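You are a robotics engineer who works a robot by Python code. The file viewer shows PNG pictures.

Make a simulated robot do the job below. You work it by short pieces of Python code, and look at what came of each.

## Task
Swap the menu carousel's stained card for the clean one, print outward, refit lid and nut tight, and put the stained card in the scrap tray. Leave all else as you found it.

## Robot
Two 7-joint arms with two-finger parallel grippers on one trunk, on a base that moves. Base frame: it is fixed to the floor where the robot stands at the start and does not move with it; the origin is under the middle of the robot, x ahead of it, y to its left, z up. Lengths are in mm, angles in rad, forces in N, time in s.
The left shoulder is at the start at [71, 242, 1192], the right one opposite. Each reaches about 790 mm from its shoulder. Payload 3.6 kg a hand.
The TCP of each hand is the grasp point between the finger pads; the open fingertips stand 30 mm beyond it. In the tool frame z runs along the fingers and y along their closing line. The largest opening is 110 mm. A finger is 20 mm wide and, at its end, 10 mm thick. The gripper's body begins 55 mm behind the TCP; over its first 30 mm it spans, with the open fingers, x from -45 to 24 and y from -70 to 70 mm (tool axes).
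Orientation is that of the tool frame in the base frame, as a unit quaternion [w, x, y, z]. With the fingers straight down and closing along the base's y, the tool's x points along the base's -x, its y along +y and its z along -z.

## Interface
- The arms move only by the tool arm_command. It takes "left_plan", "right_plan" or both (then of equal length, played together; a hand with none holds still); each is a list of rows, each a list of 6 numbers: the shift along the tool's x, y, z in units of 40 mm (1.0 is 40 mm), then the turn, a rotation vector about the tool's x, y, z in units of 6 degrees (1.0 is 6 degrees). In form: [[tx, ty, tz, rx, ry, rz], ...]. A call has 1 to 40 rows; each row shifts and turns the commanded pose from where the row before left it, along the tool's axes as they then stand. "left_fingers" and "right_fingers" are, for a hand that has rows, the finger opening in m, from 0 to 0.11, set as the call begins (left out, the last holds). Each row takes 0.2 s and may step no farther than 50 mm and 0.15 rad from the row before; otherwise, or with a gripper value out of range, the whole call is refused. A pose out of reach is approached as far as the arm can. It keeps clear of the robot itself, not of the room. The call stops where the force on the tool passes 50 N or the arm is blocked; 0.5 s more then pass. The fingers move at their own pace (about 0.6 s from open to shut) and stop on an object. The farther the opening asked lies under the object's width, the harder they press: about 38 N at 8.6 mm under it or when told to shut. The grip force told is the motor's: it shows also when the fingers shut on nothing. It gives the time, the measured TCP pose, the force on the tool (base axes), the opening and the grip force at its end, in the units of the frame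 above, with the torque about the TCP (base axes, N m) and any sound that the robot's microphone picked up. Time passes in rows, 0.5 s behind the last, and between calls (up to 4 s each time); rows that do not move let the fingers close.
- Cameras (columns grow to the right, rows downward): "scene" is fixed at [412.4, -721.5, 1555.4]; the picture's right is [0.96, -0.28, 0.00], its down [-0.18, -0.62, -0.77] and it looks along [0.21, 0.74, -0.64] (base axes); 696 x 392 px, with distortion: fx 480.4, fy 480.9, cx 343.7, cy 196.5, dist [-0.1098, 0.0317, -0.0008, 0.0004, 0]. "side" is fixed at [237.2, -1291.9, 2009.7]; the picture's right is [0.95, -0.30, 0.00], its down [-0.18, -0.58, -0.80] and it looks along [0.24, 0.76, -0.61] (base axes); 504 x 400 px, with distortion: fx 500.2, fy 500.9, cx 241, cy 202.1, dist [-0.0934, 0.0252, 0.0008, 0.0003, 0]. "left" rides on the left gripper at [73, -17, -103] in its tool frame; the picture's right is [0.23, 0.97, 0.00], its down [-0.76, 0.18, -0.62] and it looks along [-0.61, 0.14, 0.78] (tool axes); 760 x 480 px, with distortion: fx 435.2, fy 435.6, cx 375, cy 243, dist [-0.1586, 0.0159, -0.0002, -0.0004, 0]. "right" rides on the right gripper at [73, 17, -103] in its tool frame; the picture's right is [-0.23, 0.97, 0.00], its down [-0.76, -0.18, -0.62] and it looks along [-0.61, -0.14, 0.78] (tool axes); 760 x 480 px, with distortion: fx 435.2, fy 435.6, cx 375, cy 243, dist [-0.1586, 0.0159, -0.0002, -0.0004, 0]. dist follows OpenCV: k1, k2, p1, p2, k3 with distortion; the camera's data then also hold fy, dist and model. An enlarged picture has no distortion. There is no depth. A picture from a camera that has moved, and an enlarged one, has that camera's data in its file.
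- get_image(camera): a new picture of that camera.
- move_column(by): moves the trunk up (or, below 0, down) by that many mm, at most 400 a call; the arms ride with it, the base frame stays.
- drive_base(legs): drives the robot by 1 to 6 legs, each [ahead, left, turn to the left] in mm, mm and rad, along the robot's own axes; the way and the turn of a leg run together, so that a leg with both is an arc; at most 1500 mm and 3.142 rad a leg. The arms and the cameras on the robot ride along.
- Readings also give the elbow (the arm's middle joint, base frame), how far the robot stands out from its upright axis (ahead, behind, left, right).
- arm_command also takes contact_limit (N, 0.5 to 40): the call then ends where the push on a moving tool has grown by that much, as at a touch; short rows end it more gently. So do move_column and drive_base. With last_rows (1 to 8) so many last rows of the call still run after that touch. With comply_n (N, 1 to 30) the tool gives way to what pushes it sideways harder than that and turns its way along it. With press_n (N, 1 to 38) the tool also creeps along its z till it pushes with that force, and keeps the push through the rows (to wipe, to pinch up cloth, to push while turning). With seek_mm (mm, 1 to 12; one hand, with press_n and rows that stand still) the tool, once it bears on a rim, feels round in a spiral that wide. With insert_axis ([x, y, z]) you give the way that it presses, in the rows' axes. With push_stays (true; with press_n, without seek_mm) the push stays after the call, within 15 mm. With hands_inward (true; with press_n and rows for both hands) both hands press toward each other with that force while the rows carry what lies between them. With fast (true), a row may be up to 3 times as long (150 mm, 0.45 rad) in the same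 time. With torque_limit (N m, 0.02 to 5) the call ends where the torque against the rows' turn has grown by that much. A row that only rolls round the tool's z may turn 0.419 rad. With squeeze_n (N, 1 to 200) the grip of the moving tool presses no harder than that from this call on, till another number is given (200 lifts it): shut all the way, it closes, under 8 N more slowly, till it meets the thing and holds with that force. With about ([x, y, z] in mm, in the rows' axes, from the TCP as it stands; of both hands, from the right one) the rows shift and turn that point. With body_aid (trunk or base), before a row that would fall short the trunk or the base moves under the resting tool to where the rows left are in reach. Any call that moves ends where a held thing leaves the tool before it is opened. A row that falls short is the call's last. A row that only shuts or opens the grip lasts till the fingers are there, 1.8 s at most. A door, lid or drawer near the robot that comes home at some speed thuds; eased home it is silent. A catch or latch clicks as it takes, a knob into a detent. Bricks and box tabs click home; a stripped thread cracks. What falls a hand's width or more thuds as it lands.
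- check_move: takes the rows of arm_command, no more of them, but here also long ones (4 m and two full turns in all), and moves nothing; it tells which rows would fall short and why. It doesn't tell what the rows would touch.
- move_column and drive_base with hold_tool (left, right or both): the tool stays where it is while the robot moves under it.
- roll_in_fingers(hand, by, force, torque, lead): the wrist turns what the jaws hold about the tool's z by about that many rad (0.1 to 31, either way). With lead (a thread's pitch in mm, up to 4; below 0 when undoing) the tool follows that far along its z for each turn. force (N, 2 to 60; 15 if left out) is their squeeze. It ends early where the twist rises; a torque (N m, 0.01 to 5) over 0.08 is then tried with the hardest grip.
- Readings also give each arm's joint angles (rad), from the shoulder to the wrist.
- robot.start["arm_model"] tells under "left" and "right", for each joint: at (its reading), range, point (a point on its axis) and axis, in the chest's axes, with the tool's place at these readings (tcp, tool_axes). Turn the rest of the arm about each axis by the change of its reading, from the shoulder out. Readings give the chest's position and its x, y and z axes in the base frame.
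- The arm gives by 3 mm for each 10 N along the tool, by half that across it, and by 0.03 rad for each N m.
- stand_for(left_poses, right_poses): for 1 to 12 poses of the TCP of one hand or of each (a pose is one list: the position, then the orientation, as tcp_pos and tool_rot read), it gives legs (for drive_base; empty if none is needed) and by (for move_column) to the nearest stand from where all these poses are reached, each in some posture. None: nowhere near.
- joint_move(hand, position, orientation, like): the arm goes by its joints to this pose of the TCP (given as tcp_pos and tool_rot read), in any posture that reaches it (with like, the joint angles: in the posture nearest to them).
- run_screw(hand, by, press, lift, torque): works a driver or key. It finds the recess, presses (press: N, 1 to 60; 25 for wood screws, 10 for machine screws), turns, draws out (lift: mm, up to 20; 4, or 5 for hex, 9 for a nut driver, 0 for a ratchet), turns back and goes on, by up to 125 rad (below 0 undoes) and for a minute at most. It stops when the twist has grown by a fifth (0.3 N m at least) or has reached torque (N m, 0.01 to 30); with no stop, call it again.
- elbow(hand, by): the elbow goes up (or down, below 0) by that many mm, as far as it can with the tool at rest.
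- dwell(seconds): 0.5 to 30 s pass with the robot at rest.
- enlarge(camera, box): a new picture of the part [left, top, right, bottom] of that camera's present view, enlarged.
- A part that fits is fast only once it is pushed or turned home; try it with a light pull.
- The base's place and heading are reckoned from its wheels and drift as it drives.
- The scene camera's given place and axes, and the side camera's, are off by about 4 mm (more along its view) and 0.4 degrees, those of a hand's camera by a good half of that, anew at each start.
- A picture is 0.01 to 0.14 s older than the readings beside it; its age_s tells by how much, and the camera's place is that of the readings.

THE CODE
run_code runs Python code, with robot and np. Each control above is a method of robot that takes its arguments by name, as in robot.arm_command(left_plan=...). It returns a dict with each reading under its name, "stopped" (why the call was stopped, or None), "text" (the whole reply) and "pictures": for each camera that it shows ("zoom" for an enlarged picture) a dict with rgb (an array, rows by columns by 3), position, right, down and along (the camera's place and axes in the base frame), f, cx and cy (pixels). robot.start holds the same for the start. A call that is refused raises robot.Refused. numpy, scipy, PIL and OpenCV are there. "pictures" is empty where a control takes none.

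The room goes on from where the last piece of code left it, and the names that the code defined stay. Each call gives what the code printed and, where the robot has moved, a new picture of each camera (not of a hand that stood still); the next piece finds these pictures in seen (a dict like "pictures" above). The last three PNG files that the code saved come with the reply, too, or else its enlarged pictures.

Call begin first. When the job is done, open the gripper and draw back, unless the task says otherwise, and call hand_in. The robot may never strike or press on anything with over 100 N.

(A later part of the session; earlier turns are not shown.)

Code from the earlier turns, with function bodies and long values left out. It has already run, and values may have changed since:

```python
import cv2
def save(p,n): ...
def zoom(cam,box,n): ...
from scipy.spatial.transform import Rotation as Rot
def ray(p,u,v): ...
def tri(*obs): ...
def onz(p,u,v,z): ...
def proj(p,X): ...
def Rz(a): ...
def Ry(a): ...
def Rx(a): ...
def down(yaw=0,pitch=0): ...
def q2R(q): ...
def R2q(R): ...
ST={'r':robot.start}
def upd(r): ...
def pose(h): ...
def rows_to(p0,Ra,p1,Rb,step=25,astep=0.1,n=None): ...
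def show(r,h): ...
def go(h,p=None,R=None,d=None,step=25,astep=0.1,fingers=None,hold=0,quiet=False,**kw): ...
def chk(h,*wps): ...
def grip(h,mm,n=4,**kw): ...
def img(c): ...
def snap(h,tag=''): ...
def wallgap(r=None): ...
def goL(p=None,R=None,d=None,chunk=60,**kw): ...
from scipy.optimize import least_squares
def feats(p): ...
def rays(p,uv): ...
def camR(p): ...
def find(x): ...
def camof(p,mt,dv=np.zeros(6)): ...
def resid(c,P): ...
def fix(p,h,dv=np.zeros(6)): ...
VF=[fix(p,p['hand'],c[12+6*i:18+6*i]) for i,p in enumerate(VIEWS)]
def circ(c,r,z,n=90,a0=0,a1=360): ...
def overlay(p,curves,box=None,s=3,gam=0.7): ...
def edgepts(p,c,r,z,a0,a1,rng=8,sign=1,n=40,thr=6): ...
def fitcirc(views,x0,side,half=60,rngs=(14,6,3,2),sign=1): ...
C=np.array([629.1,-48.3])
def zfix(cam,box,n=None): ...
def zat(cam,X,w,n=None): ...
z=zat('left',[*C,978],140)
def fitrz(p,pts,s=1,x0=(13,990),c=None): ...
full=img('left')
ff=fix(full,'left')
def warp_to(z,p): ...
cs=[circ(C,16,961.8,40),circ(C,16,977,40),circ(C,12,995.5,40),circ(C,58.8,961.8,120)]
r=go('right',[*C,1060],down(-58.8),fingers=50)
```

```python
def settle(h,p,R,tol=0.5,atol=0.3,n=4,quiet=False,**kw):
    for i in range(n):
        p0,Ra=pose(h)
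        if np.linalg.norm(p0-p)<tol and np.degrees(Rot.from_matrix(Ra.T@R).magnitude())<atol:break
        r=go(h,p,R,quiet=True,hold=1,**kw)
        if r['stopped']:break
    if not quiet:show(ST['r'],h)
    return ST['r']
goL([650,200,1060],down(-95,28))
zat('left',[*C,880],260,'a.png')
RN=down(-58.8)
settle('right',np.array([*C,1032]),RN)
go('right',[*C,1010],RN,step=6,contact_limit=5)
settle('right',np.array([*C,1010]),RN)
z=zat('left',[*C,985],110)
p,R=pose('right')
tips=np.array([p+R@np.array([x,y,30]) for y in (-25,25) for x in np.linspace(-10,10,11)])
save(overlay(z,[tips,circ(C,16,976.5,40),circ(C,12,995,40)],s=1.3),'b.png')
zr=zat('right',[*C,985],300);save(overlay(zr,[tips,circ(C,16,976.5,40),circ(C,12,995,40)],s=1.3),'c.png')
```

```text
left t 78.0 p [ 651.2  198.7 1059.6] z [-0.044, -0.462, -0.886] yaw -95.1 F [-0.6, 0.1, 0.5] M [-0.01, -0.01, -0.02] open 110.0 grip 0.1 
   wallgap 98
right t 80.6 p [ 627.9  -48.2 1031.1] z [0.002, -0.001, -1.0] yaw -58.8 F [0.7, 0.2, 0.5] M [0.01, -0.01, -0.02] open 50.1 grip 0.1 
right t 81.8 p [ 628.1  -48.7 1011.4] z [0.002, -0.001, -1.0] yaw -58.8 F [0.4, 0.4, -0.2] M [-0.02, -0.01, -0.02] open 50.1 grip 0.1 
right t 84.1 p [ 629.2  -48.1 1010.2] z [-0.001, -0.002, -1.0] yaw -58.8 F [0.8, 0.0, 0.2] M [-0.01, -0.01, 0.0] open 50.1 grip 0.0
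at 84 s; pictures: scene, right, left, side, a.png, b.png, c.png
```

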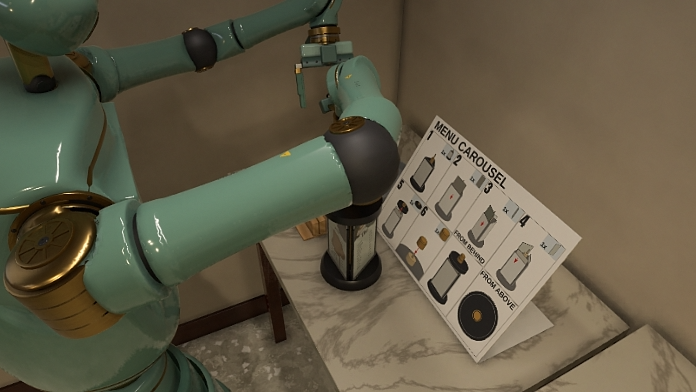

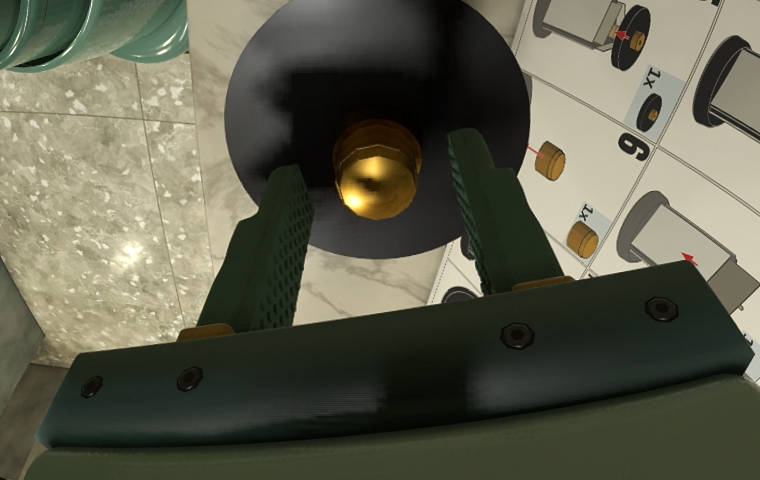

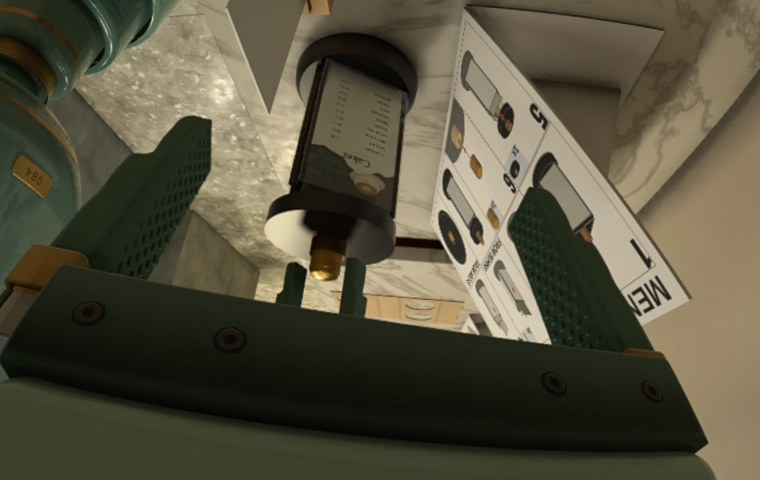

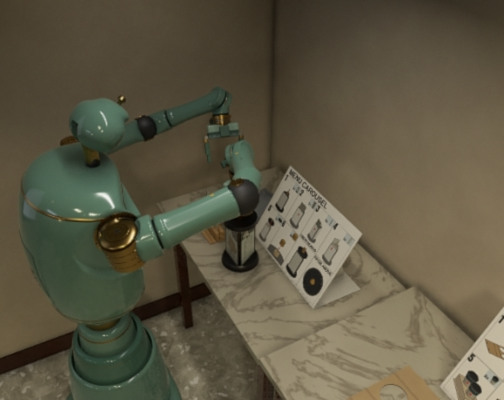

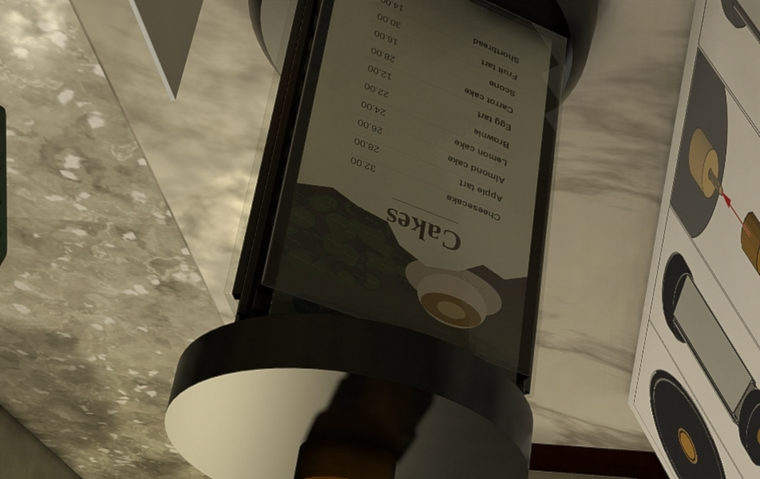

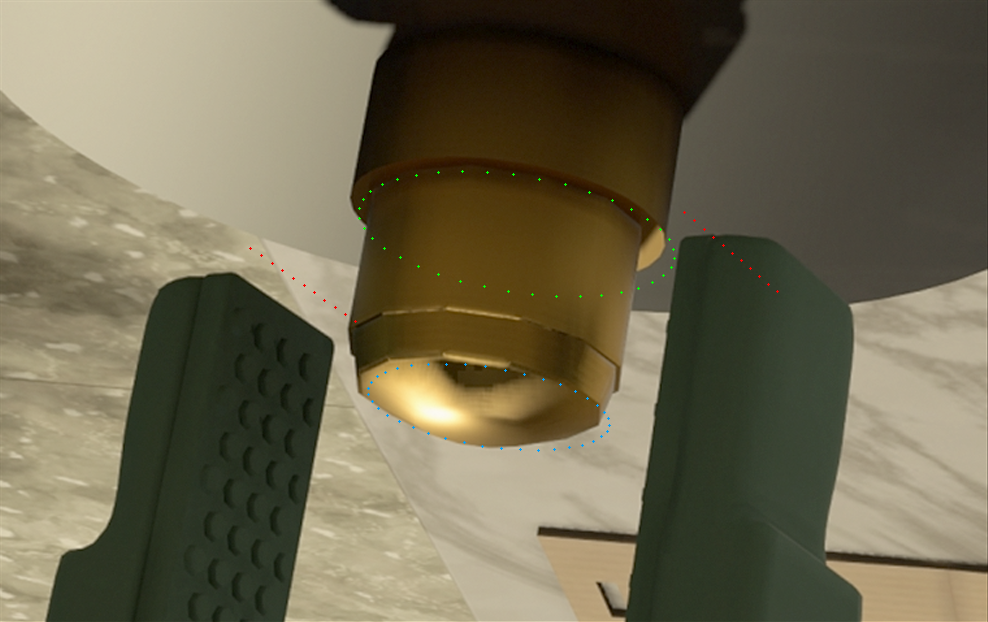

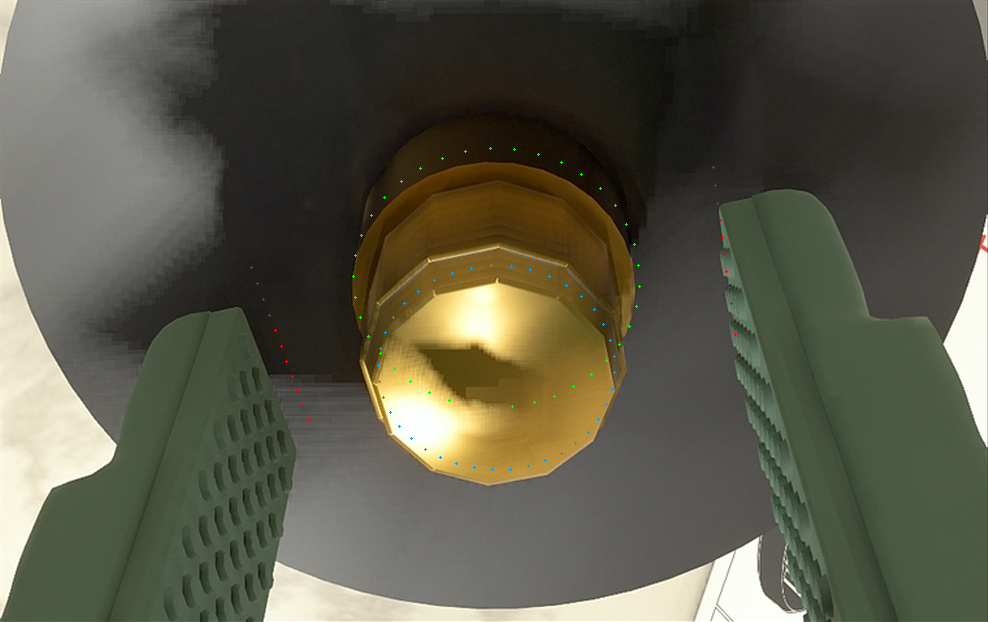

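```python
p,R=pose('right')
for a,b in [((243,308),(236,274)),((297,452),(333,345)),((719,207),(682,237))]:
    X,e=tri((zr,a[0]/1.3,a[1]/1.3),(z,b[0]/1.3,b[1]/1.3));print(X,e,'tool',R.T@(X-p))
def fitc(p,pts,s,z=None,r=None,x0=None):
    def un(x):
        x=list(x);return np.array(x[:2]),(r if r is not None else x[2]),(z if z is not None else x[-1])
    def f(x):
        c,rr,zz=un(x);return [np.linalg.norm(onz(p,u/s,v/s,zz)[:2]-c)-rr for u,v in pts]
    q=least_squares(f,x0);print(q.x,np.abs(q.fun).max().round(2));return q.x
top=[(497,281),(556,294),(598,336),(613,390),(595,440),(549,475),(490,485),(431,470),(388,433),(375,380),(392,328),(436,292)]
for zz in (993,995,997): fitc(zr,top,1.3,z=zz,x0=[*C,12])
print(tri((zr,497/1.3,281/1.3),(z,388/1.3,358/1.3)),tri((zr,556/1.3,294/1.3),(z,443/1.3,353/1.3)))
print(tri((zr,498/1.3,246/1.3),(z,385/1.3,312/1.3)),tri((zr,566/1.3,262/1.3),(z,449/1.3,307/1.3)))
fr=fix(img('right'),'right');fr['hand']='right'
fitc(fr,[(225,115),(232,165),(258,215),(330,252),(372,258),(420,252),(528,92),(520,60),(495,20),(245,45)],1,r=58.8,x0=[*C,962])
```

```text
[602.09 -56.75 981.72] [0.74 0.74] tool [  6.66 -27.62  28.52]
[611.83 -73.14 982.14] [0.93 0.93] tool [-12.4  -27.78  28.12]
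[646.39 -29.58 981.83] [0.87 0.87] tool [ 6.97 24.34 28.32]
[629.86 -51.39  12.48] 0.21
[629.47 -50.2   12.28] 0.2
[629.08 -49.01  12.07] 0.2
(array([622.52, -37.07, 996.14]), array([3.23, 3.23])) (array([628.05, -36.83, 995.25]), array([3.71, 3.71]))
(array([621.84, -35.4 , 992.19]), array([3.48, 3.48])) (array([628.31, -35.11, 991.24]), array([4.06, 4.06]))
[628.76 -48.78 963.56] 2.57
at 84 s; pictures: none, as the robot has not moved
```

```python
ROLL=[]
def fullfix(h):
    p=fix(img(h),h);p['hand']=h;p['tcp'],p['R']=pose(h);return p
ROLL.append((fullfix('right'),zfix('right',[250,80,510,245])))
for yaw in (-148.8,-238.8):
    go('right',[*C,1010],down(yaw),astep=0.14,quiet=True);settle('right',np.array([*C,1010]),down(yaw))
    ROLL.append((fullfix('right'),zfix('right',[250,80,510,245])))
    print(ST['r']['right_joint angles'])
for i,(f,zz) in enumerate(ROLL):
    save(overlay(zz,[circ(C,16,976.5,40),circ(C,12,995,40)],s=1.3),'abc'[i]+'.png')
    print(f['tcp'])
```

```text
right t 86.9 p [ 628.7  -48.4 1010.2] z [0.004, -0.001, -1.0] yaw -148.8 F [-0.6, 0.0, 0.1] M [-0.04, 0.01, 0.01] open 50.1 grip 0.0 
[1.861, 0.195, -1.761, 1.428, -1.934, 1.724, 0.326]
right t 92.8 p [ 628.7  -48.6 1010.2] z [0.0, -0.0, -1.0] yaw 121.3 F [-1.1, 0.4, 0.7] M [-0.02, 0.0, 0.01] open 50.1 grip 0.1 
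[1.768, 0.211, -1.632, 1.431, -2.096, 1.85, 1.848]
[ 629.2  -48.1 1010.2]
[ 628.7  -48.4 1010.2]
[ 628.7  -48.6 1010.2]
at 93 s; pictures: scene, right, side, a.png, b.png, c.png
```

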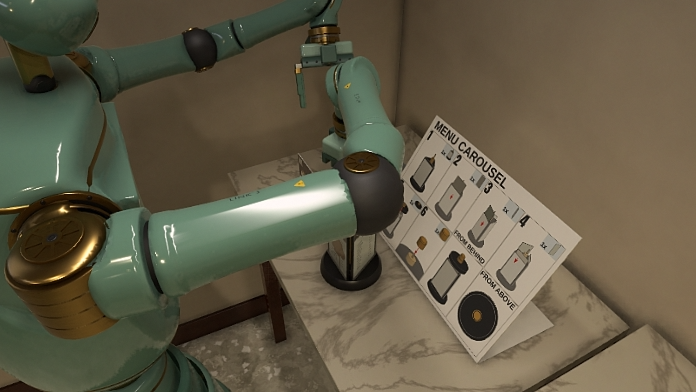

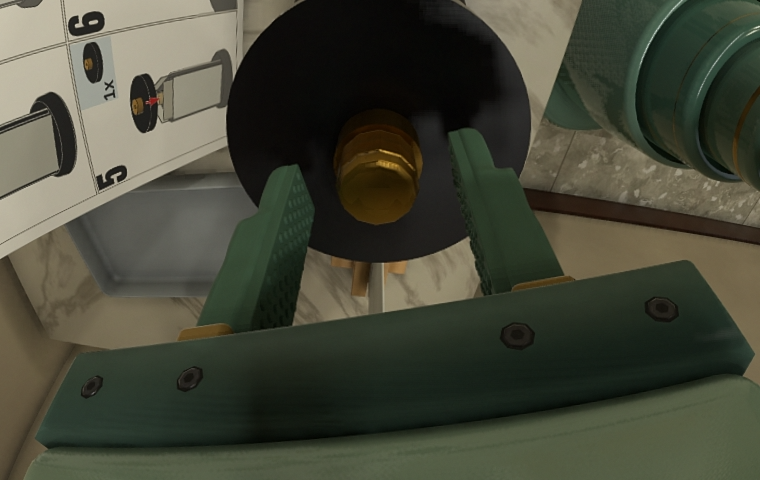

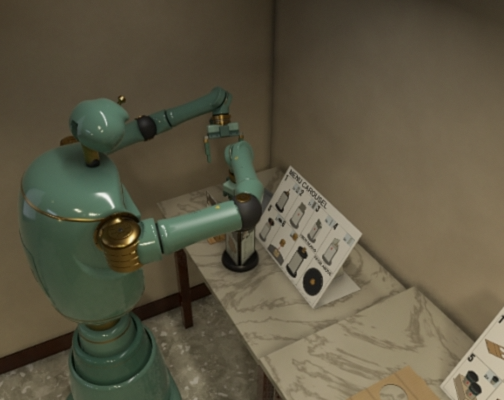

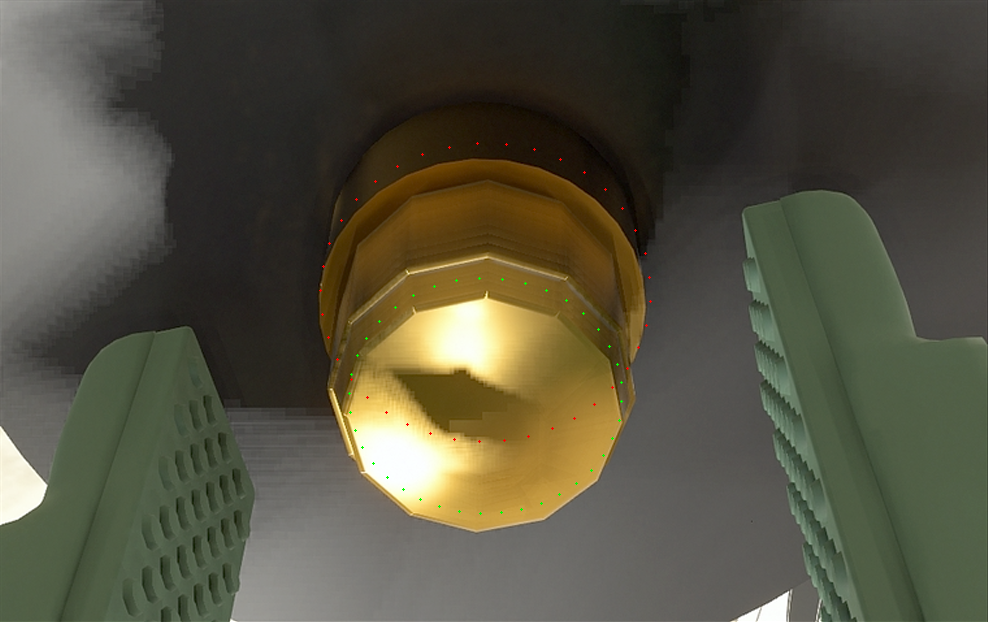

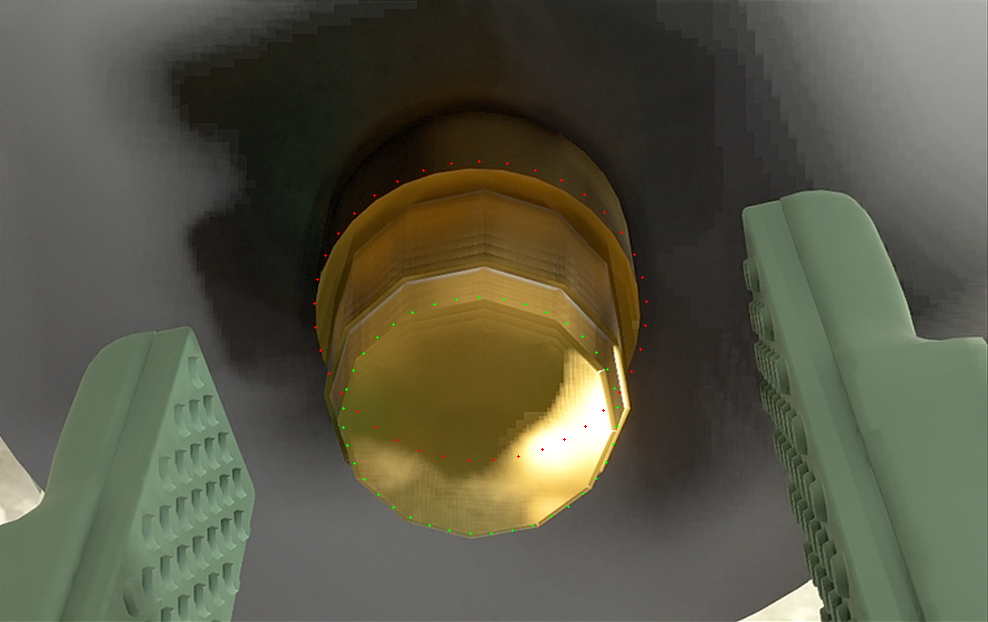

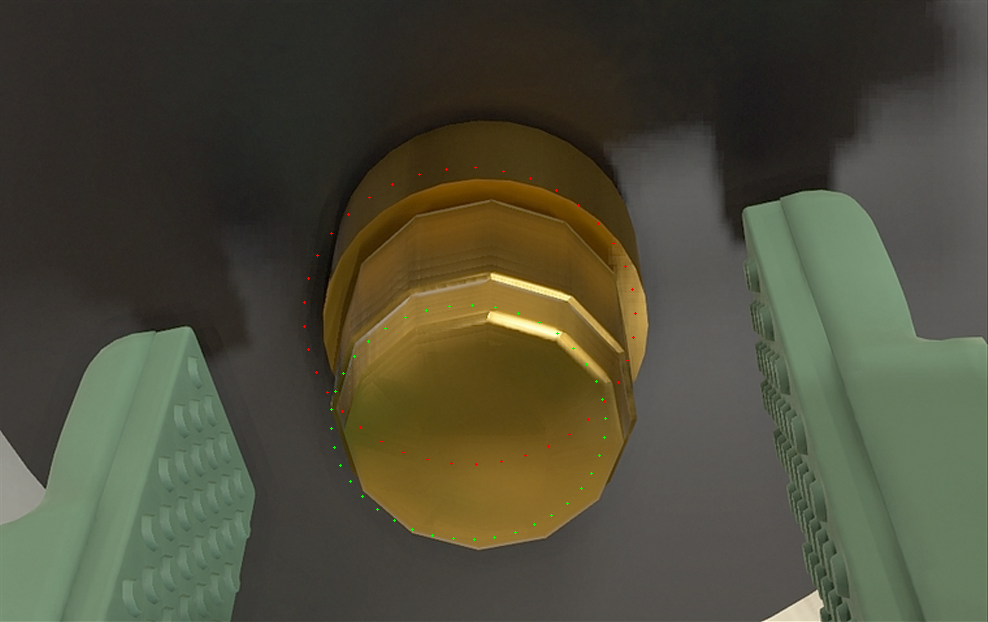

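```python
L0=zat('left',[*C,880],330,'a.png')
C=np.array([629.0,-48.6])
settle('right',np.array([*C,1008.5]),down(-238.8))
grip('right',30,2)
r=grip('right',0,6)
def roll(h,deg,per=3,hold=2,**kw):
    # deg>0: counter-clockwise seen from above (fingers down)
    n=int(np.ceil(abs(deg)/per));rows=[[0,0,0,0,0,-deg/n/6]]*n+[[0.]*6]*hold
    r=upd(robot.arm_command(**{h+'_plan':rows},**kw));show(r,h);return r
r=upd(robot.arm_command(right_plan=[[0.]*6]*5,press_n=15));show(r,'right')
for i in range(3):
    r=roll('right',3,1.5,press_n=15)
    if r['stopped']:break
print(r['text'])
L1=zat('left',[*C,880],330,'b.png')
```

```text
right t 95.2 p [ 628.6  -48.1 1008. ] z [0.003, 0.001, -1.0] yaw 120.8 F [0.1, 0.2, -0.2] M [0.0, 0.02, -0.01] open 50.1 grip 0.2 
right t 96.0 p [ 628.6  -48.2 1008. ] z [0.003, 0.001, -1.0] yaw 120.8 F [0.1, -0.3, -0.2] M [-0.04, 0.02, 0.0] open 30.0 grip 0.0 
right t 97.6 p [ 629.   -47.9 1008.2] z [0.002, -0.001, -1.0] yaw 120.8 F [-0.2, 0.0, -0.8] M [0.01, -0.01, 0.02] open 26.4 grip 37.7 
right t 98.9 p [ 628.9  -47.9 1008.2] z [0.005, 0.001, -1.0] yaw 120.7 F [1.6, -3.2, 13.8] M [-0.05, 0.0, 0.01] open 26.4 grip 38.0 
right t 99.9 p [ 628.8  -48.  1008.1] z [0.007, 0.005, -1.0] yaw 123.3 F [1.6, -2.1, 15.8] M [-0.08, 0.04, -0.13] open 26.4 grip 38.2 
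right t 101.0 p [ 628.8  -48.  1007.9] z [0.006, 0.004, -1.0] yaw 126.3 F [3.1, -0.3, 14.1] M [-0.11, 0.04, -0.14] open 26.4 grip 37.8 
right t 102.0 p [ 628.8  -48.  1007.9] z [0.003, 0.007, -1.0] yaw 129.7 F [0.9, -1.9, 16.3] M [-0.05, -0.1, -0.06] open 26.4 grip 38.3 
time_s: 102.0
left_tcp_pos: [650.6, 197.9, 1060.6]
left_tool_rot: [0.16, 0.717, 0.656, -0.176]
left_ft_force: [-0.5, 0.0, -0.5]
left_mean force: [0.3, -0.41, 0.09]
left_moment: [-0.02, 0.01, -0.01]
left_opening: 110.0
left_grip_force: 0.1
left_joint angles: [1.45, 0.572, -0.911, 1.141, 2.47, -2.302, -0.44]
left_elbow: [382.4, 321.6, 1140.1]
right_tcp_pos: [628.8, -48.0, 1007.9]
right_tool_rot: [-0.004, 0.905, -0.425, 0.0]
right_ft_force: [0.9, -1.9, 16.3]
right_mean force: [1.19, -0.9, 14.5]
right_moment: [-0.05, -0.1, -0.06]
right_opening: 26.4
right_grip_force: 38.3
right_joint angles: [1.773, 0.208, -1.648, 1.428, -2.079, 1.827, 1.709]
right_elbow: [555.0, -327.2, 1210.8]
right joints allow a turn about the tool's z of: [1.571, -4.712]
trunk travel left (down, up): [-307.0, 456.0]
robot x, y, heading: [127.0, -127.6, 0.193]
stands out: [655.0, 309.0, 467.0, 341.0]
chest position: [174.5, -119.5, 1196.4]
chest axes: [[0.9723, 0.1885, -0.1385], [-0.1903, 0.9817, 0.0002], [0.136, 0.0261, 0.9904]]
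stops so far: 1
at 102 s; pictures: scene, right, side, a.png, b.png
```

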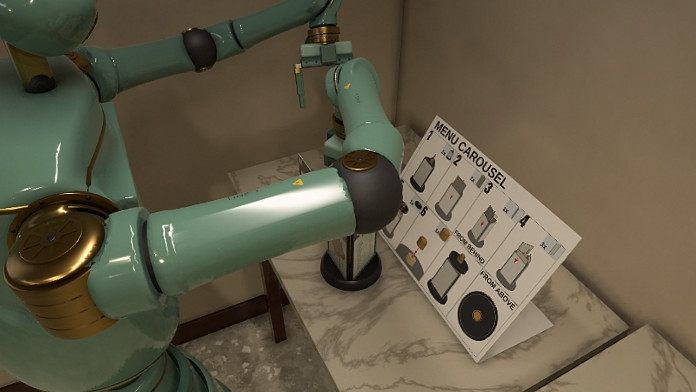

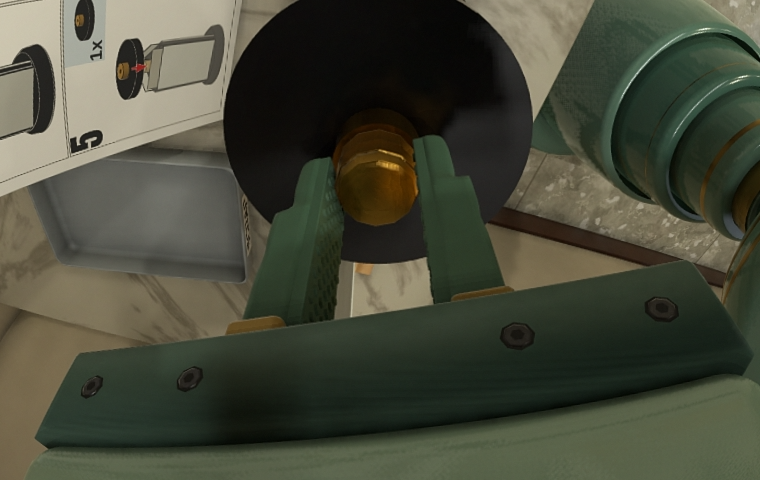

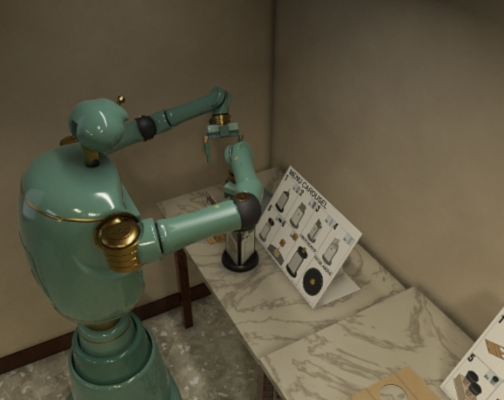

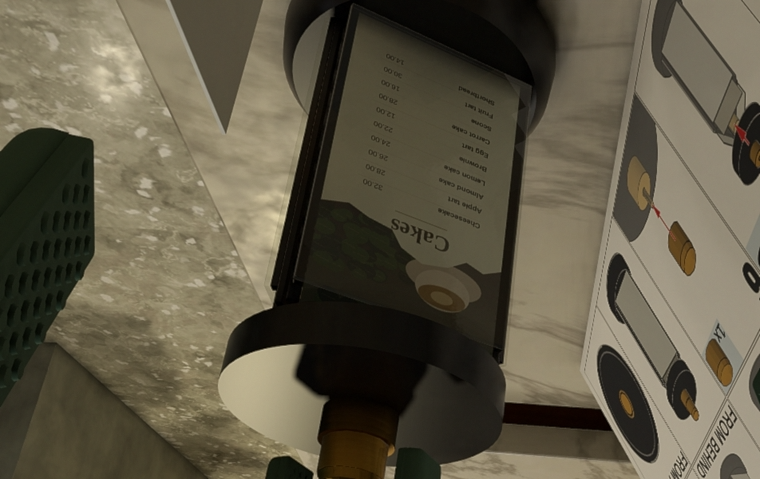

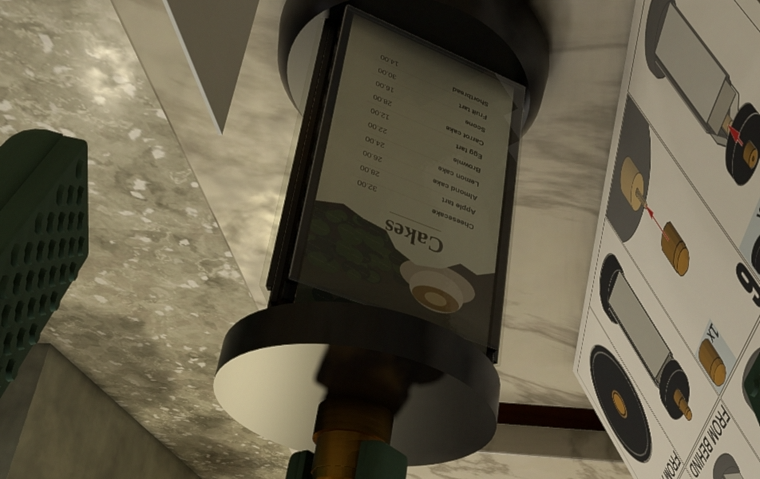

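```python
for i in range(2):
    r=roll('right',10,3,press_n=8)
for i in range(2):
    r=roll('right',45,8,press_n=4)
    if r['stopped']:break
L1=zat('left',[*C,940],330,'b.png')
```

```text
right t 103.6 p [ 628.7  -48.  1007.8] z [0.003, 0.003, -1.0] yaw 139.8 F [2.0, 0.6, 8.7] M [-0.16, 0.07, -0.07] open 26.4 grip 38.5 
right t 105.0 p [ 628.7  -48.  1007.8] z [0.005, 0.005, -1.0] yaw 149.7 F [2.2, 0.0, 7.2] M [-0.03, 0.06, 0.02] open 26.4 grip 37.8 
right t 106.8 p [ 628.8  -48.2 1007.9] z [0.002, 0.002, -1.0] yaw -165.1 F [0.8, -1.4, 3.4] M [-0.01, 0.0, 0.0] open 26.4 grip 37.9 
right t 108.8 p [ 629.   -48.3 1008.1] z [-0.002, 0.003, -1.0] yaw -120.3 F [0.8, -0.5, 2.0] M [-0.03, -0.04, 0.0] open 26.4 grip 37.6
at 109 s; pictures: scene, right, side, b.png
```

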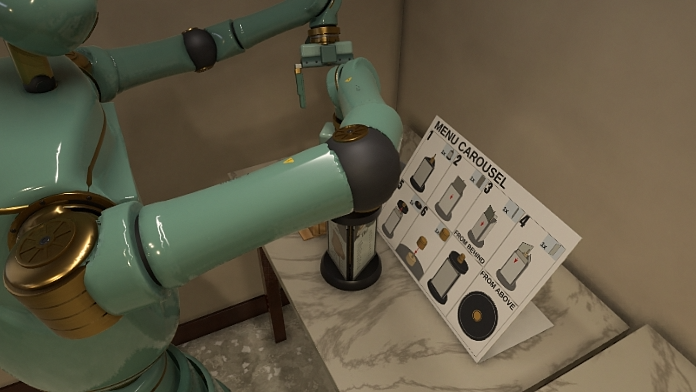

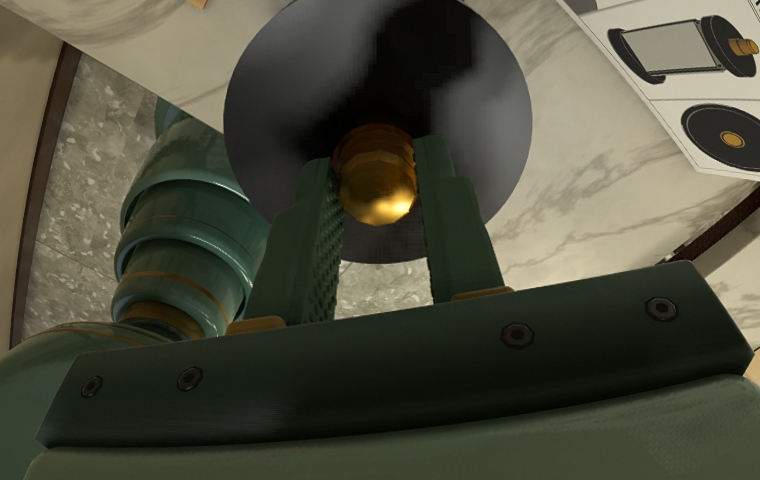

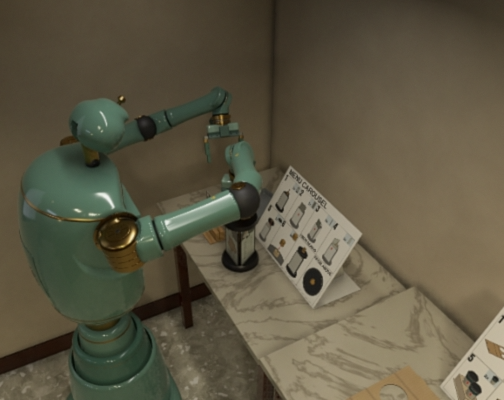

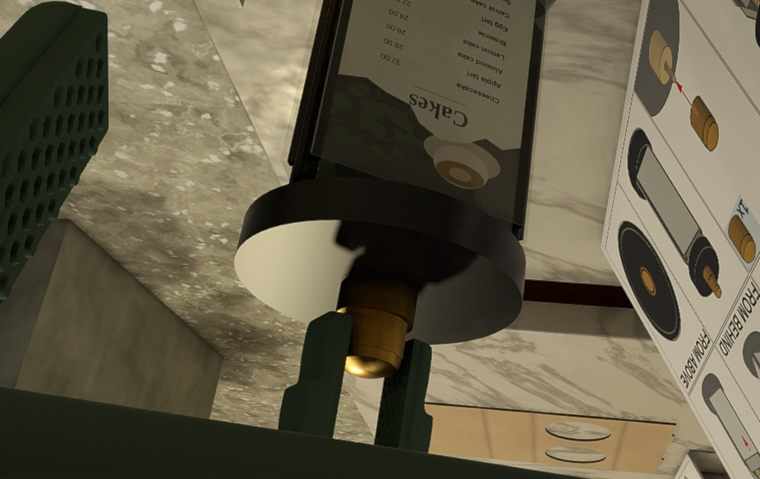

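```python
for i in range(2):
    r=roll('right',60.5,10,press_n=3)
    if r['stopped']:break
NUTTURN=240
def shift(h,d,n=1,hold=3,**kw):
    p,R=pose(h);rows=[[float(x) for x in R.T@np.array(d,float)/40/n]+[0,0,0]]*n+[[0.]*6]*hold
    r=upd(robot.arm_command(**{h+'_plan':rows},**kw));show(r,h);print('     meanF',r.get(h+'_mean force'));return r
shift('right',[0,0,0.8]);shift('right',[0,0,0.8])
L1=zat('left',[*C,980],120,'b.png')
```

```text
right t 110.8 p [ 629.1  -48.2 1008.2] z [-0.003, 0.002, -1.0] yaw -59.6 F [1.4, -1.6, 4.5] M [-0.01, 0.01, 0.0] open 26.4 grip 37.9 
right t 112.8 p [ 629.2  -48.  1008.4] z [-0.002, -0.002, -1.0] yaw 0.8 F [1.9, -0.5, 4.1] M [-0.06, -0.03, 0.04] open 26.4 grip 37.5 
right t 113.7 p [ 629.2  -48.  1008.4] z [-0.002, -0.002, -1.0] yaw 0.7 F [2.0, -2.0, 1.4] M [0.0, -0.03, 0.0] open 26.4 grip 37.2 
     meanF [1.15, -1.64, 1.65]
right t 114.6 p [ 629.2  -48.  1008.4] z [-0.002, -0.002, -1.0] yaw 0.7 F [3.1, 0.9, 0.3] M [0.03, -0.04, -0.02] open 26.4 grip 37.6 
     meanF [2.27, 0.62, 0.25]
at 115 s; pictures: scene, right, side, b.png
```

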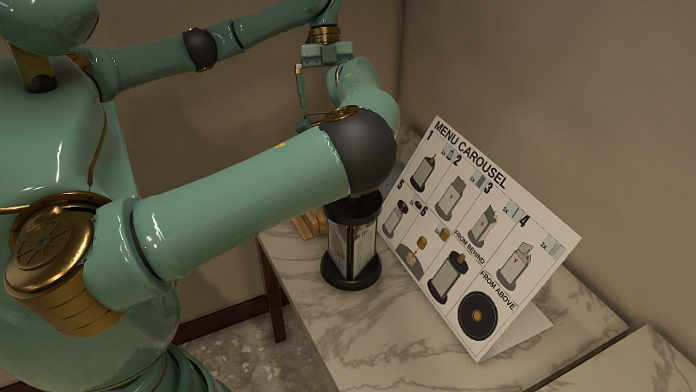

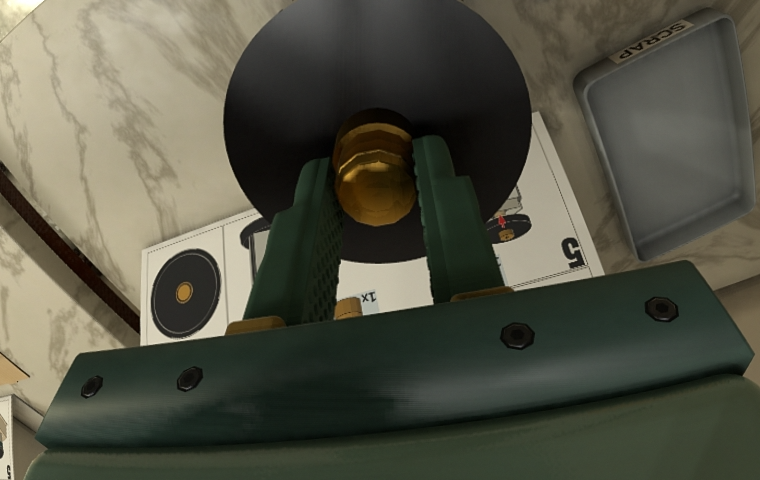

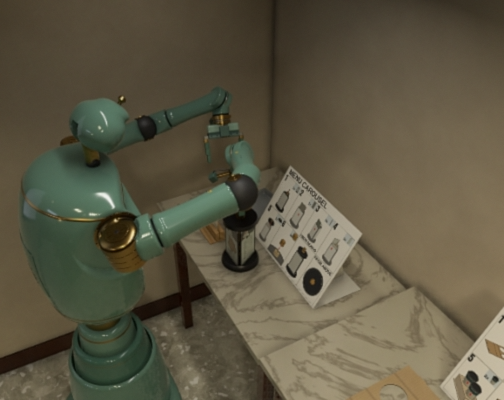

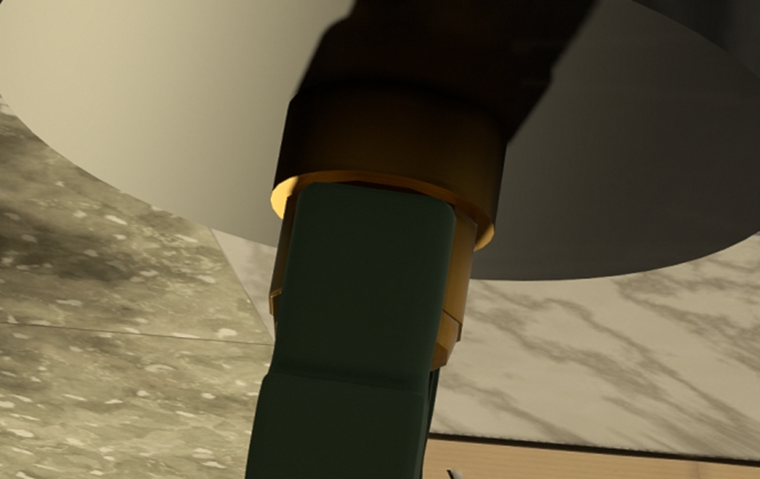

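```python
shift('right',[0.5,0,0.8]);shift('right',[0,0,0.6])
```

```text
right t 115.5 p [ 629.2  -48.  1008.4] z [-0.002, -0.002, -1.0] yaw 0.5 F [1.5, -2.0, -0.7] M [0.01, -0.04, -0.02] open 26.4 grip 37.8 
     meanF [1.62, -0.98, -0.28]
right t 116.4 p [ 629.3  -47.9 1008.4] z [-0.004, -0.002, -1.0] yaw 0.5 F [-2.0, -2.3, -4.2] M [0.0, -0.03, -0.03] open 26.4 grip 38.3 
     meanF [-1.75, -1.39, -3.39]
at 116 s; pictures: scene, side
```

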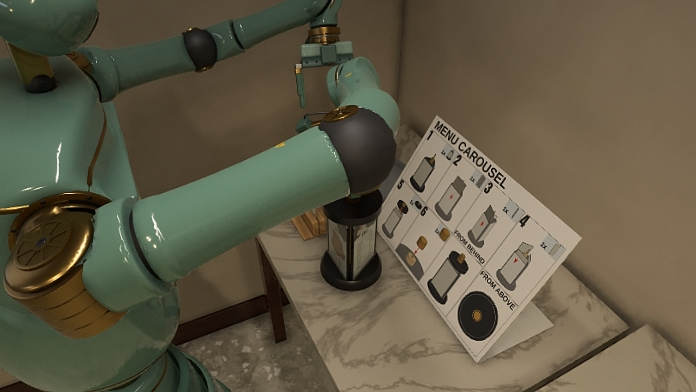

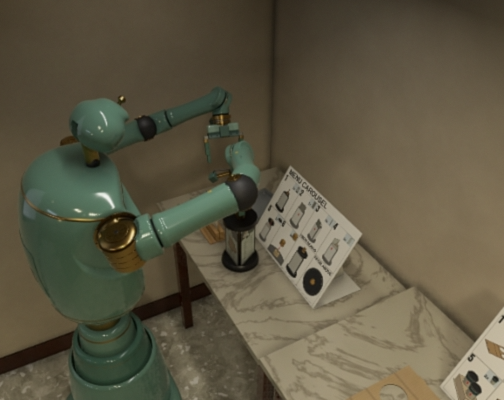

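```python
shift('right',[-0.3,0,-0.8])
CN=np.array([629.0,-48.1])
def backstroke(deg,z,op=40):
    grip('right',op,2)
    r=roll('right',deg,20,hold=0)
    p,R=pose('right');yaw=np.degrees(np.arctan2(-R[0,1],R[1,1]))
    return yaw
def pulltest(maxmm=4.5):
    z0=pose('right')[0][2]
    for k in range(int(maxmm/0.75)):
        p,R=pose('right')
        r=upd(robot.arm_command(right_plan=[[0,0,-0.75/40,0,0,0]]+[[0.]*6]*3))
        f=r['right_mean force'][2];dz=r['right_tcp_pos'][2]-z0
        print('   pull',k,round(f,1),round(dz,1),r['right_mean force'][:2])
        if f<-2.2:
            upd(robot.arm_command(right_plan=[[0,0,0.9/40,0,0,0]]+[[0.]*6]*1));return False
        if dz>1.5:return True
    return None
zc=1008.4;free=False
for s in range(3):
    backstroke(-270,zc)
    settle('right',np.array([*CN,zc]),down(90.7),tol=0.7)
    grip('right',0,5)
    r=roll('right',270,12,press_n=2)
    if r['stopped']:break
    NUTTURN+=270;zc=r['right_tcp_pos'][2]
    free=pulltest(6);print('turned',NUTTURN,'free',free)
    if free is not False:break
L1=zat('left',[*C,980],120,'b.png')
```

```text
right t 117.3 p [ 629.2  -47.9 1008.4] z [-0.004, -0.002, -1.0] yaw 0.5 F [0.5, -2.2, -0.1] M [-0.06, -0.08, 0.02] open 26.4 grip 38.2 
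     meanF [-0.16, -1.85, -0.14]
right t 118.3 p [ 629.2  -47.2 1008.8] z [-0.004, -0.002, -1.0] yaw 0.9 F [0.7, 0.0, 1.3] M [-0.01, -0.02, -0.01] open 40.3 grip 0.1 
right t 121.5 p [ 629.   -48.6 1007.9] z [0.001, 0.004, -1.0] yaw 90.8 F [-0.2, -0.1, 0.0] M [-0.01, 0.02, 0.01] open 40.3 grip 0.2 
right t 123.7 p [ 630.9  -48.  1008. ] z [-0.001, 0.001, -1.0] yaw 90.6 F [-0.9, -0.8, -0.5] M [-0.01, -0.02, 0.03] open 40.3 grip 0.0 
right t 125.1 p [ 628.   -47.8 1008.5] z [-0.001, 0.001, -1.0] yaw 90.6 F [-2.7, 0.7, 0.0] M [0.0, -0.03, 0.0] open 26.6 grip 38.3 
right t 130.4 p [ 628.5  -48.3 1008.4] z [-0.002, 0.004, -1.0] yaw 0.8 F [-4.2, -0.3, 2.4] M [-0.04, -0.02, 0.0] open 26.6 grip 38.1 
   pull 0 0.7 0.0 [-4.06, -0.35]
   pull 1 0.9 0.0 [-3.9, -0.75]
   pull 2 -1.2 0.0 [-3.96, -0.13]
   pull 3 -3.3 0.7 [-3.51, 0.24]
turned 510 free False
right t 135.6 p [ 630.9  -48.1 1009.4] z [-0.004, 0.002, -1.0] yaw 0.7 F [-1.1, 0.2, -0.5] M [-0.02, 0.0, 0.0] open 40.7 grip 0.0 
right t 138.9 p [ 630.   -47.9 1010.4] z [0.004, 0.004, -1.0] yaw 90.3 F [-0.4, 0.0, 0.7] M [0.0, 0.0, 0.0] open 40.7 grip 0.0 
right t 141.1 p [ 628.8  -48.5 1009. ] z [-0.0, 0.003, -1.0] yaw 90.6 F [-0.1, 0.3, 0.0] M [-0.03, 0.01, -0.02] open 40.7 grip 0.1 
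right t 142.5 p [ 628.8  -47.6 1007.2] z [-0.001, -0.007, -1.0] yaw 90.6 F [-2.4, -0.1, 0.9] M [-0.01, -0.01, 0.03] open 26.3 grip 37.2 
right t 147.7 p [ 628.8  -48.1 1008.7] z [-0.0, 0.002, -1.0] yaw 0.7 F [-3.8, 0.0, 1.9] M [0.02, -0.01, 0.0] open 26.3 grip 37.9 
   pull 0 1.6 -0.1 [-2.41, 0.0]
   pull 1 0.0 0.0 [-2.68, -0.55]
   pull 2 -2.0 0.0 [-2.72, -0.47]
   pull 3 -2.4 0.0 [-2.71, -0.39]
turned 780 free False
right t 152.6 p [ 628.7  -47.6 1009.5] z [0.006, -0.002, -1.0] yaw 0.7 F [0.6, 0.4, 0.8] M [0.02, 0.01, 0.0] open 40.2 grip 0.1 
right t 155.9 p [ 628.7  -48.  1009.9] z [0.001, -0.004, -1.0] yaw 90.3 F [-0.2, 0.5, 0.6] M [-0.01, -0.01, 0.01] open 40.2 grip 0.1 
right t 158.0 p [ 630.8  -48.6 1008.2] z [-0.003, -0.003, -1.0] yaw 90.3 F [-0.5, 0.2, -0.6] M [0.0, 0.02, -0.01] open 40.2 grip 0.0 
right t 159.4 p [ 628.9  -47.9 1009.1] z [-0.001, -0.004, -1.0] yaw 90.5 F [-3.4, 1.2, -0.6] M [0.02, -0.02, -0.01] open 26.3 grip 37.9 
right t 164.7 p [ 628.9  -46.7 1009.4] z [0.002, 0.0, -1.0] yaw 0.3 F [-3.2, -0.1, 1.7] M [-0.04, -0.03, -0.03] open 26.3 grip 38.1 
   pull 0 0.9 0.1 [-3.8, -0.89]
   pull 1 -0.1 0.1 [-3.05, -0.22]
   pull 2 -0.1 0.1 [-3.19, -0.47]
   pull 3 -1.9 0.2 [-3.2, -0.31]
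   pull 4 -4.4 0.6 [-2.5, -0.47]
turned 1050 free False
at 170 s; pictures: scene, side, b.png
```

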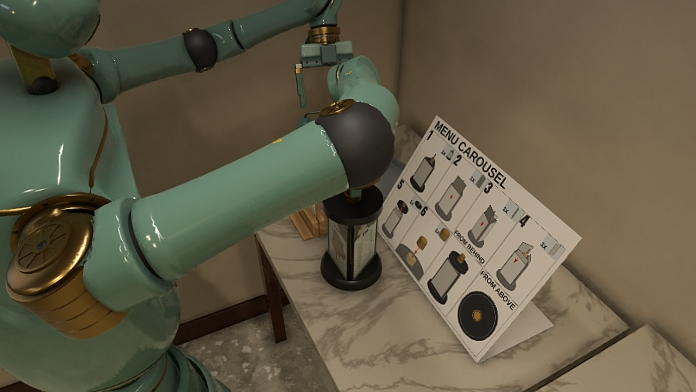

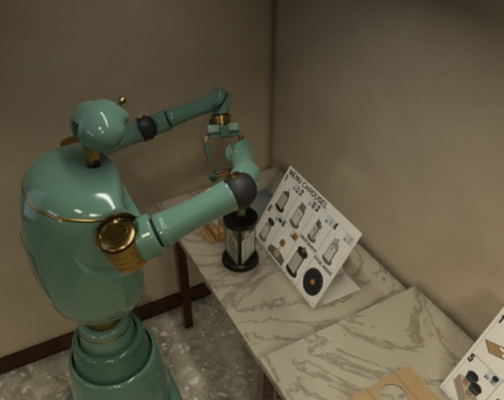

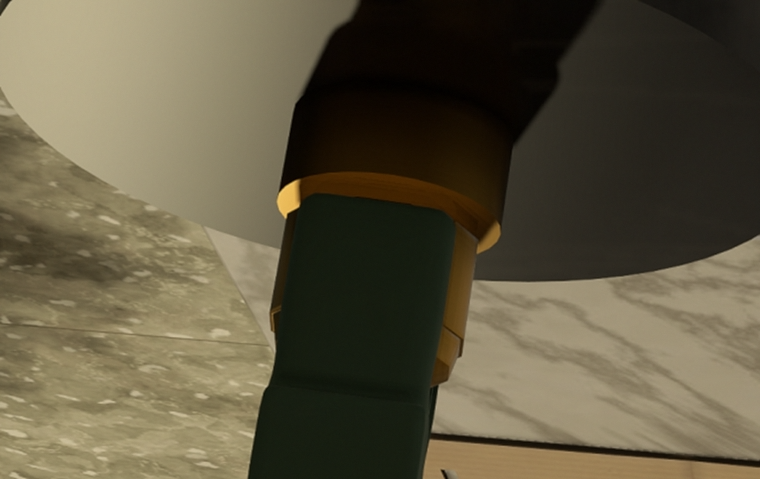

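```python
def relax(h,n=4,tol=0.9,gain=0.2,zforce=None):
    r=upd(robot.arm_command(**{h+'_plan':[[0.]*6]*3}))
    for i in range(n):
        F=np.array(r[h+'_mean force']);d=F*gain;d[2]=0 if zforce is None else (F[2]-zforce)*0.3
        if np.hypot(F[0],F[1])<tol and abs(d[2])<0.3:break
        p,R=pose(h);r=upd(robot.arm_command(**{h+'_plan':[[float(x) for x in R.T@d/40]+[0,0,0]]+[[0.]*6]*3}))
    print('   relaxed',r[h+'_mean force'],r[h+'_tcp_pos']);return r
relax('right',zforce=0.5)
def stroke():
    global NUTTURN
    backstroke(-270,0)
    grip('right',0,5);relax('right',zforce=1)
    r=roll('right',270,12,press_n=2)
    if r['stopped']:return None
    NUTTURN+=270;relax('right')
    free=pulltest(6);print('turned',NUTTURN,'free',free)
    if free is False: relax('right',zforce=0)
    return free
for s in range(3):
    free=stroke()
    if free is not False:break
L1=zat('left',[*C,980],120,'b.png')
```

```text
relaxed [0.73, -2.06, 0.19] [629.8, -47.0, 1009.8]
right t 174.7 p [ 629.   -48.6 1009.4] z [-0.002, -0.002, -1.0] yaw 0.5 F [-0.2, -0.1, -0.2] M [0.02, 0.03, -0.01] open 40.6 grip 0.0 
right t 177.9 p [ 629.   -47.8 1008.8] z [0.003, -0.003, -1.0] yaw 90.3 F [0.3, -0.5, -0.3] M [0.01, 0.01, -0.02] open 40.6 grip 0.0 
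right t 179.3 p [ 629.2  -47.9 1008.6] z [0.001, -0.004, -1.0] yaw 90.5 F [-1.5, -0.7, 1.0] M [0.01, 0.01, -0.04] open 26.7 grip 38.0 
   relaxed [2.42, 1.3, 1.65] [629.1, -47.9, 1008.6]
right t 189.3 p [ 628.5  -47.4 1009.3] z [0.004, 0.0, -1.0] yaw 0.6 F [-1.3, 1.2, 3.7] M [0.27, -0.08, 0.01] open 26.7 grip 37.8 
   relaxed [-2.08, -1.1, 3.48] [628.6, -47.3, 1009.3]
   pull 0 1.3 0.0 [-2.78, -1.02]
   pull 1 -1.4 0.0 [-2.63, -1.04]
   pull 2 -2.9 0.8 [-2.91, -0.9]
turned 1320 free False
   relaxed [-0.53, 1.71, -0.8] [628.6, -48.1, 1010.1]
right t 201.9 p [ 627.7  -49.1 1010.4] z [0.004, -0.002, -1.0] yaw 0.6 F [-0.2, -0.2, 1.0] M [0.01, 0.0, -0.01] open 40.6 grip 0.0 
right t 205.2 p [ 627.6  -48.9 1009.5] z [-0.003, -0.006, -1.0] yaw 90.5 F [0.6, 0.2, 0.2] M [0.02, 0.01, 0.03] open 40.6 grip 0.1 
right t 206.9 p [ 628.8  -48.9 1009.9] z [-0.004, -0.004, -1.0] yaw 90.5 F [0.1, 0.3, -0.5] M [0.03, -0.01, -0.04] open 26.7 grip 37.9 
   relaxed [0.4, 0.01, 0.8] [628.8, -48.9, 1009.9]
right t 212.8 p [ 628.3  -48.8 1009.9] z [-0.002, 0.002, -1.0] yaw 0.7 F [-1.3, 2.0, 2.1] M [0.09, 0.03, 0.04] open 26.7 grip 37.6 
   relaxed [0.53, -0.41, 1.46] [628.4, -47.1, 1009.7]
   pull 0 0.2 0.1 [-0.13, -0.29]
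   pull 1 0.3 1.9 [0.13, -1.12]
turned 1590 free True
at 218 s; pictures: scene, side, b.png
```

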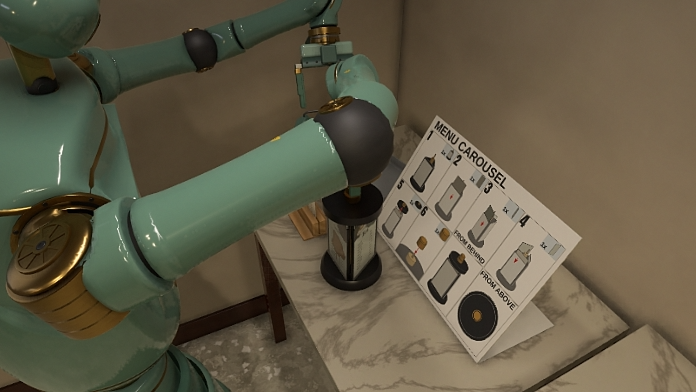

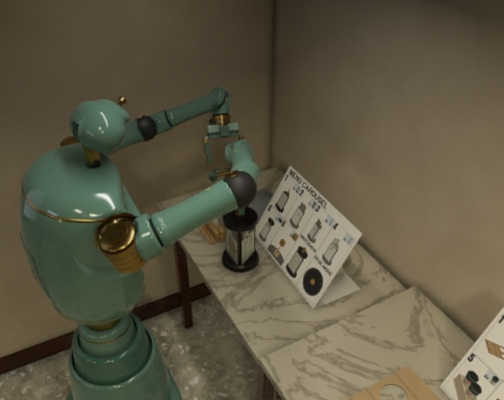

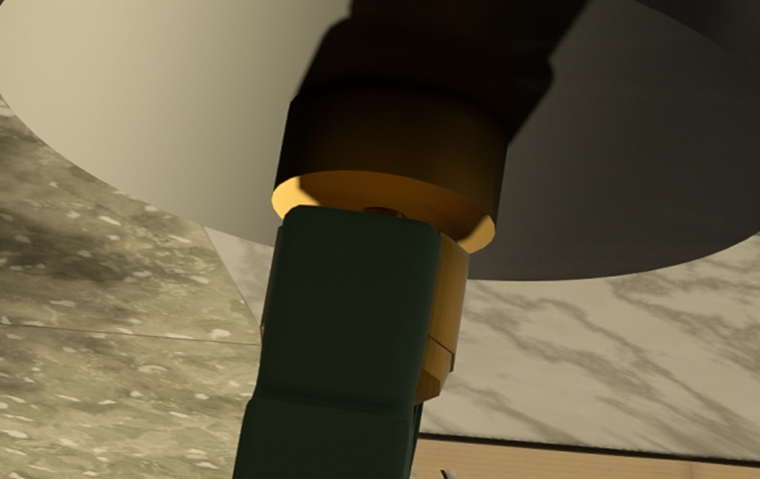

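```python
shift('right',[0,0,4],n=2);r=shift('right',[0,0,8],n=3)
if r['right_mean force'][2]>-2: shift('right',[0,0,16],n=3)
NUTPOSE=pose('right')
zl=zat('left',[*C,992],130,'a.png')
zn=zfix('right',[250,60,510,245],'b.png')
```

```text
right t 219.1 p [ 628.   -49.  1015.4] z [-0.002, -0.002, -1.0] yaw 0.5 F [0.2, 0.1, -0.3] M [0.01, 0.0, 0.0] open 26.7 grip 37.8 
     meanF [0.34, 0.13, -0.65]
right t 220.4 p [ 629.2  -47.1 1022.6] z [-0.002, -0.002, -1.0] yaw 0.5 F [0.4, -0.4, 0.1] M [-0.02, -0.01, -0.01] open 24.7 grip 38.6 
     meanF [0.09, -0.26, -0.16]
right t 221.5 p [ 628.6  -47.  1031.5] z [-0.002, -0.002, -1.0] yaw 0.5 F [-0.5, 0.0, 0.8] M [-0.01, 0.03, -0.02] open 0.1 grip 25.7 STOP:stopped in row 4 (right hand): the held thing left the tool; the commanded pose is now the measured one
     meanF None
at 221 s; pictures: scene, right, side, a.png, b.png
```

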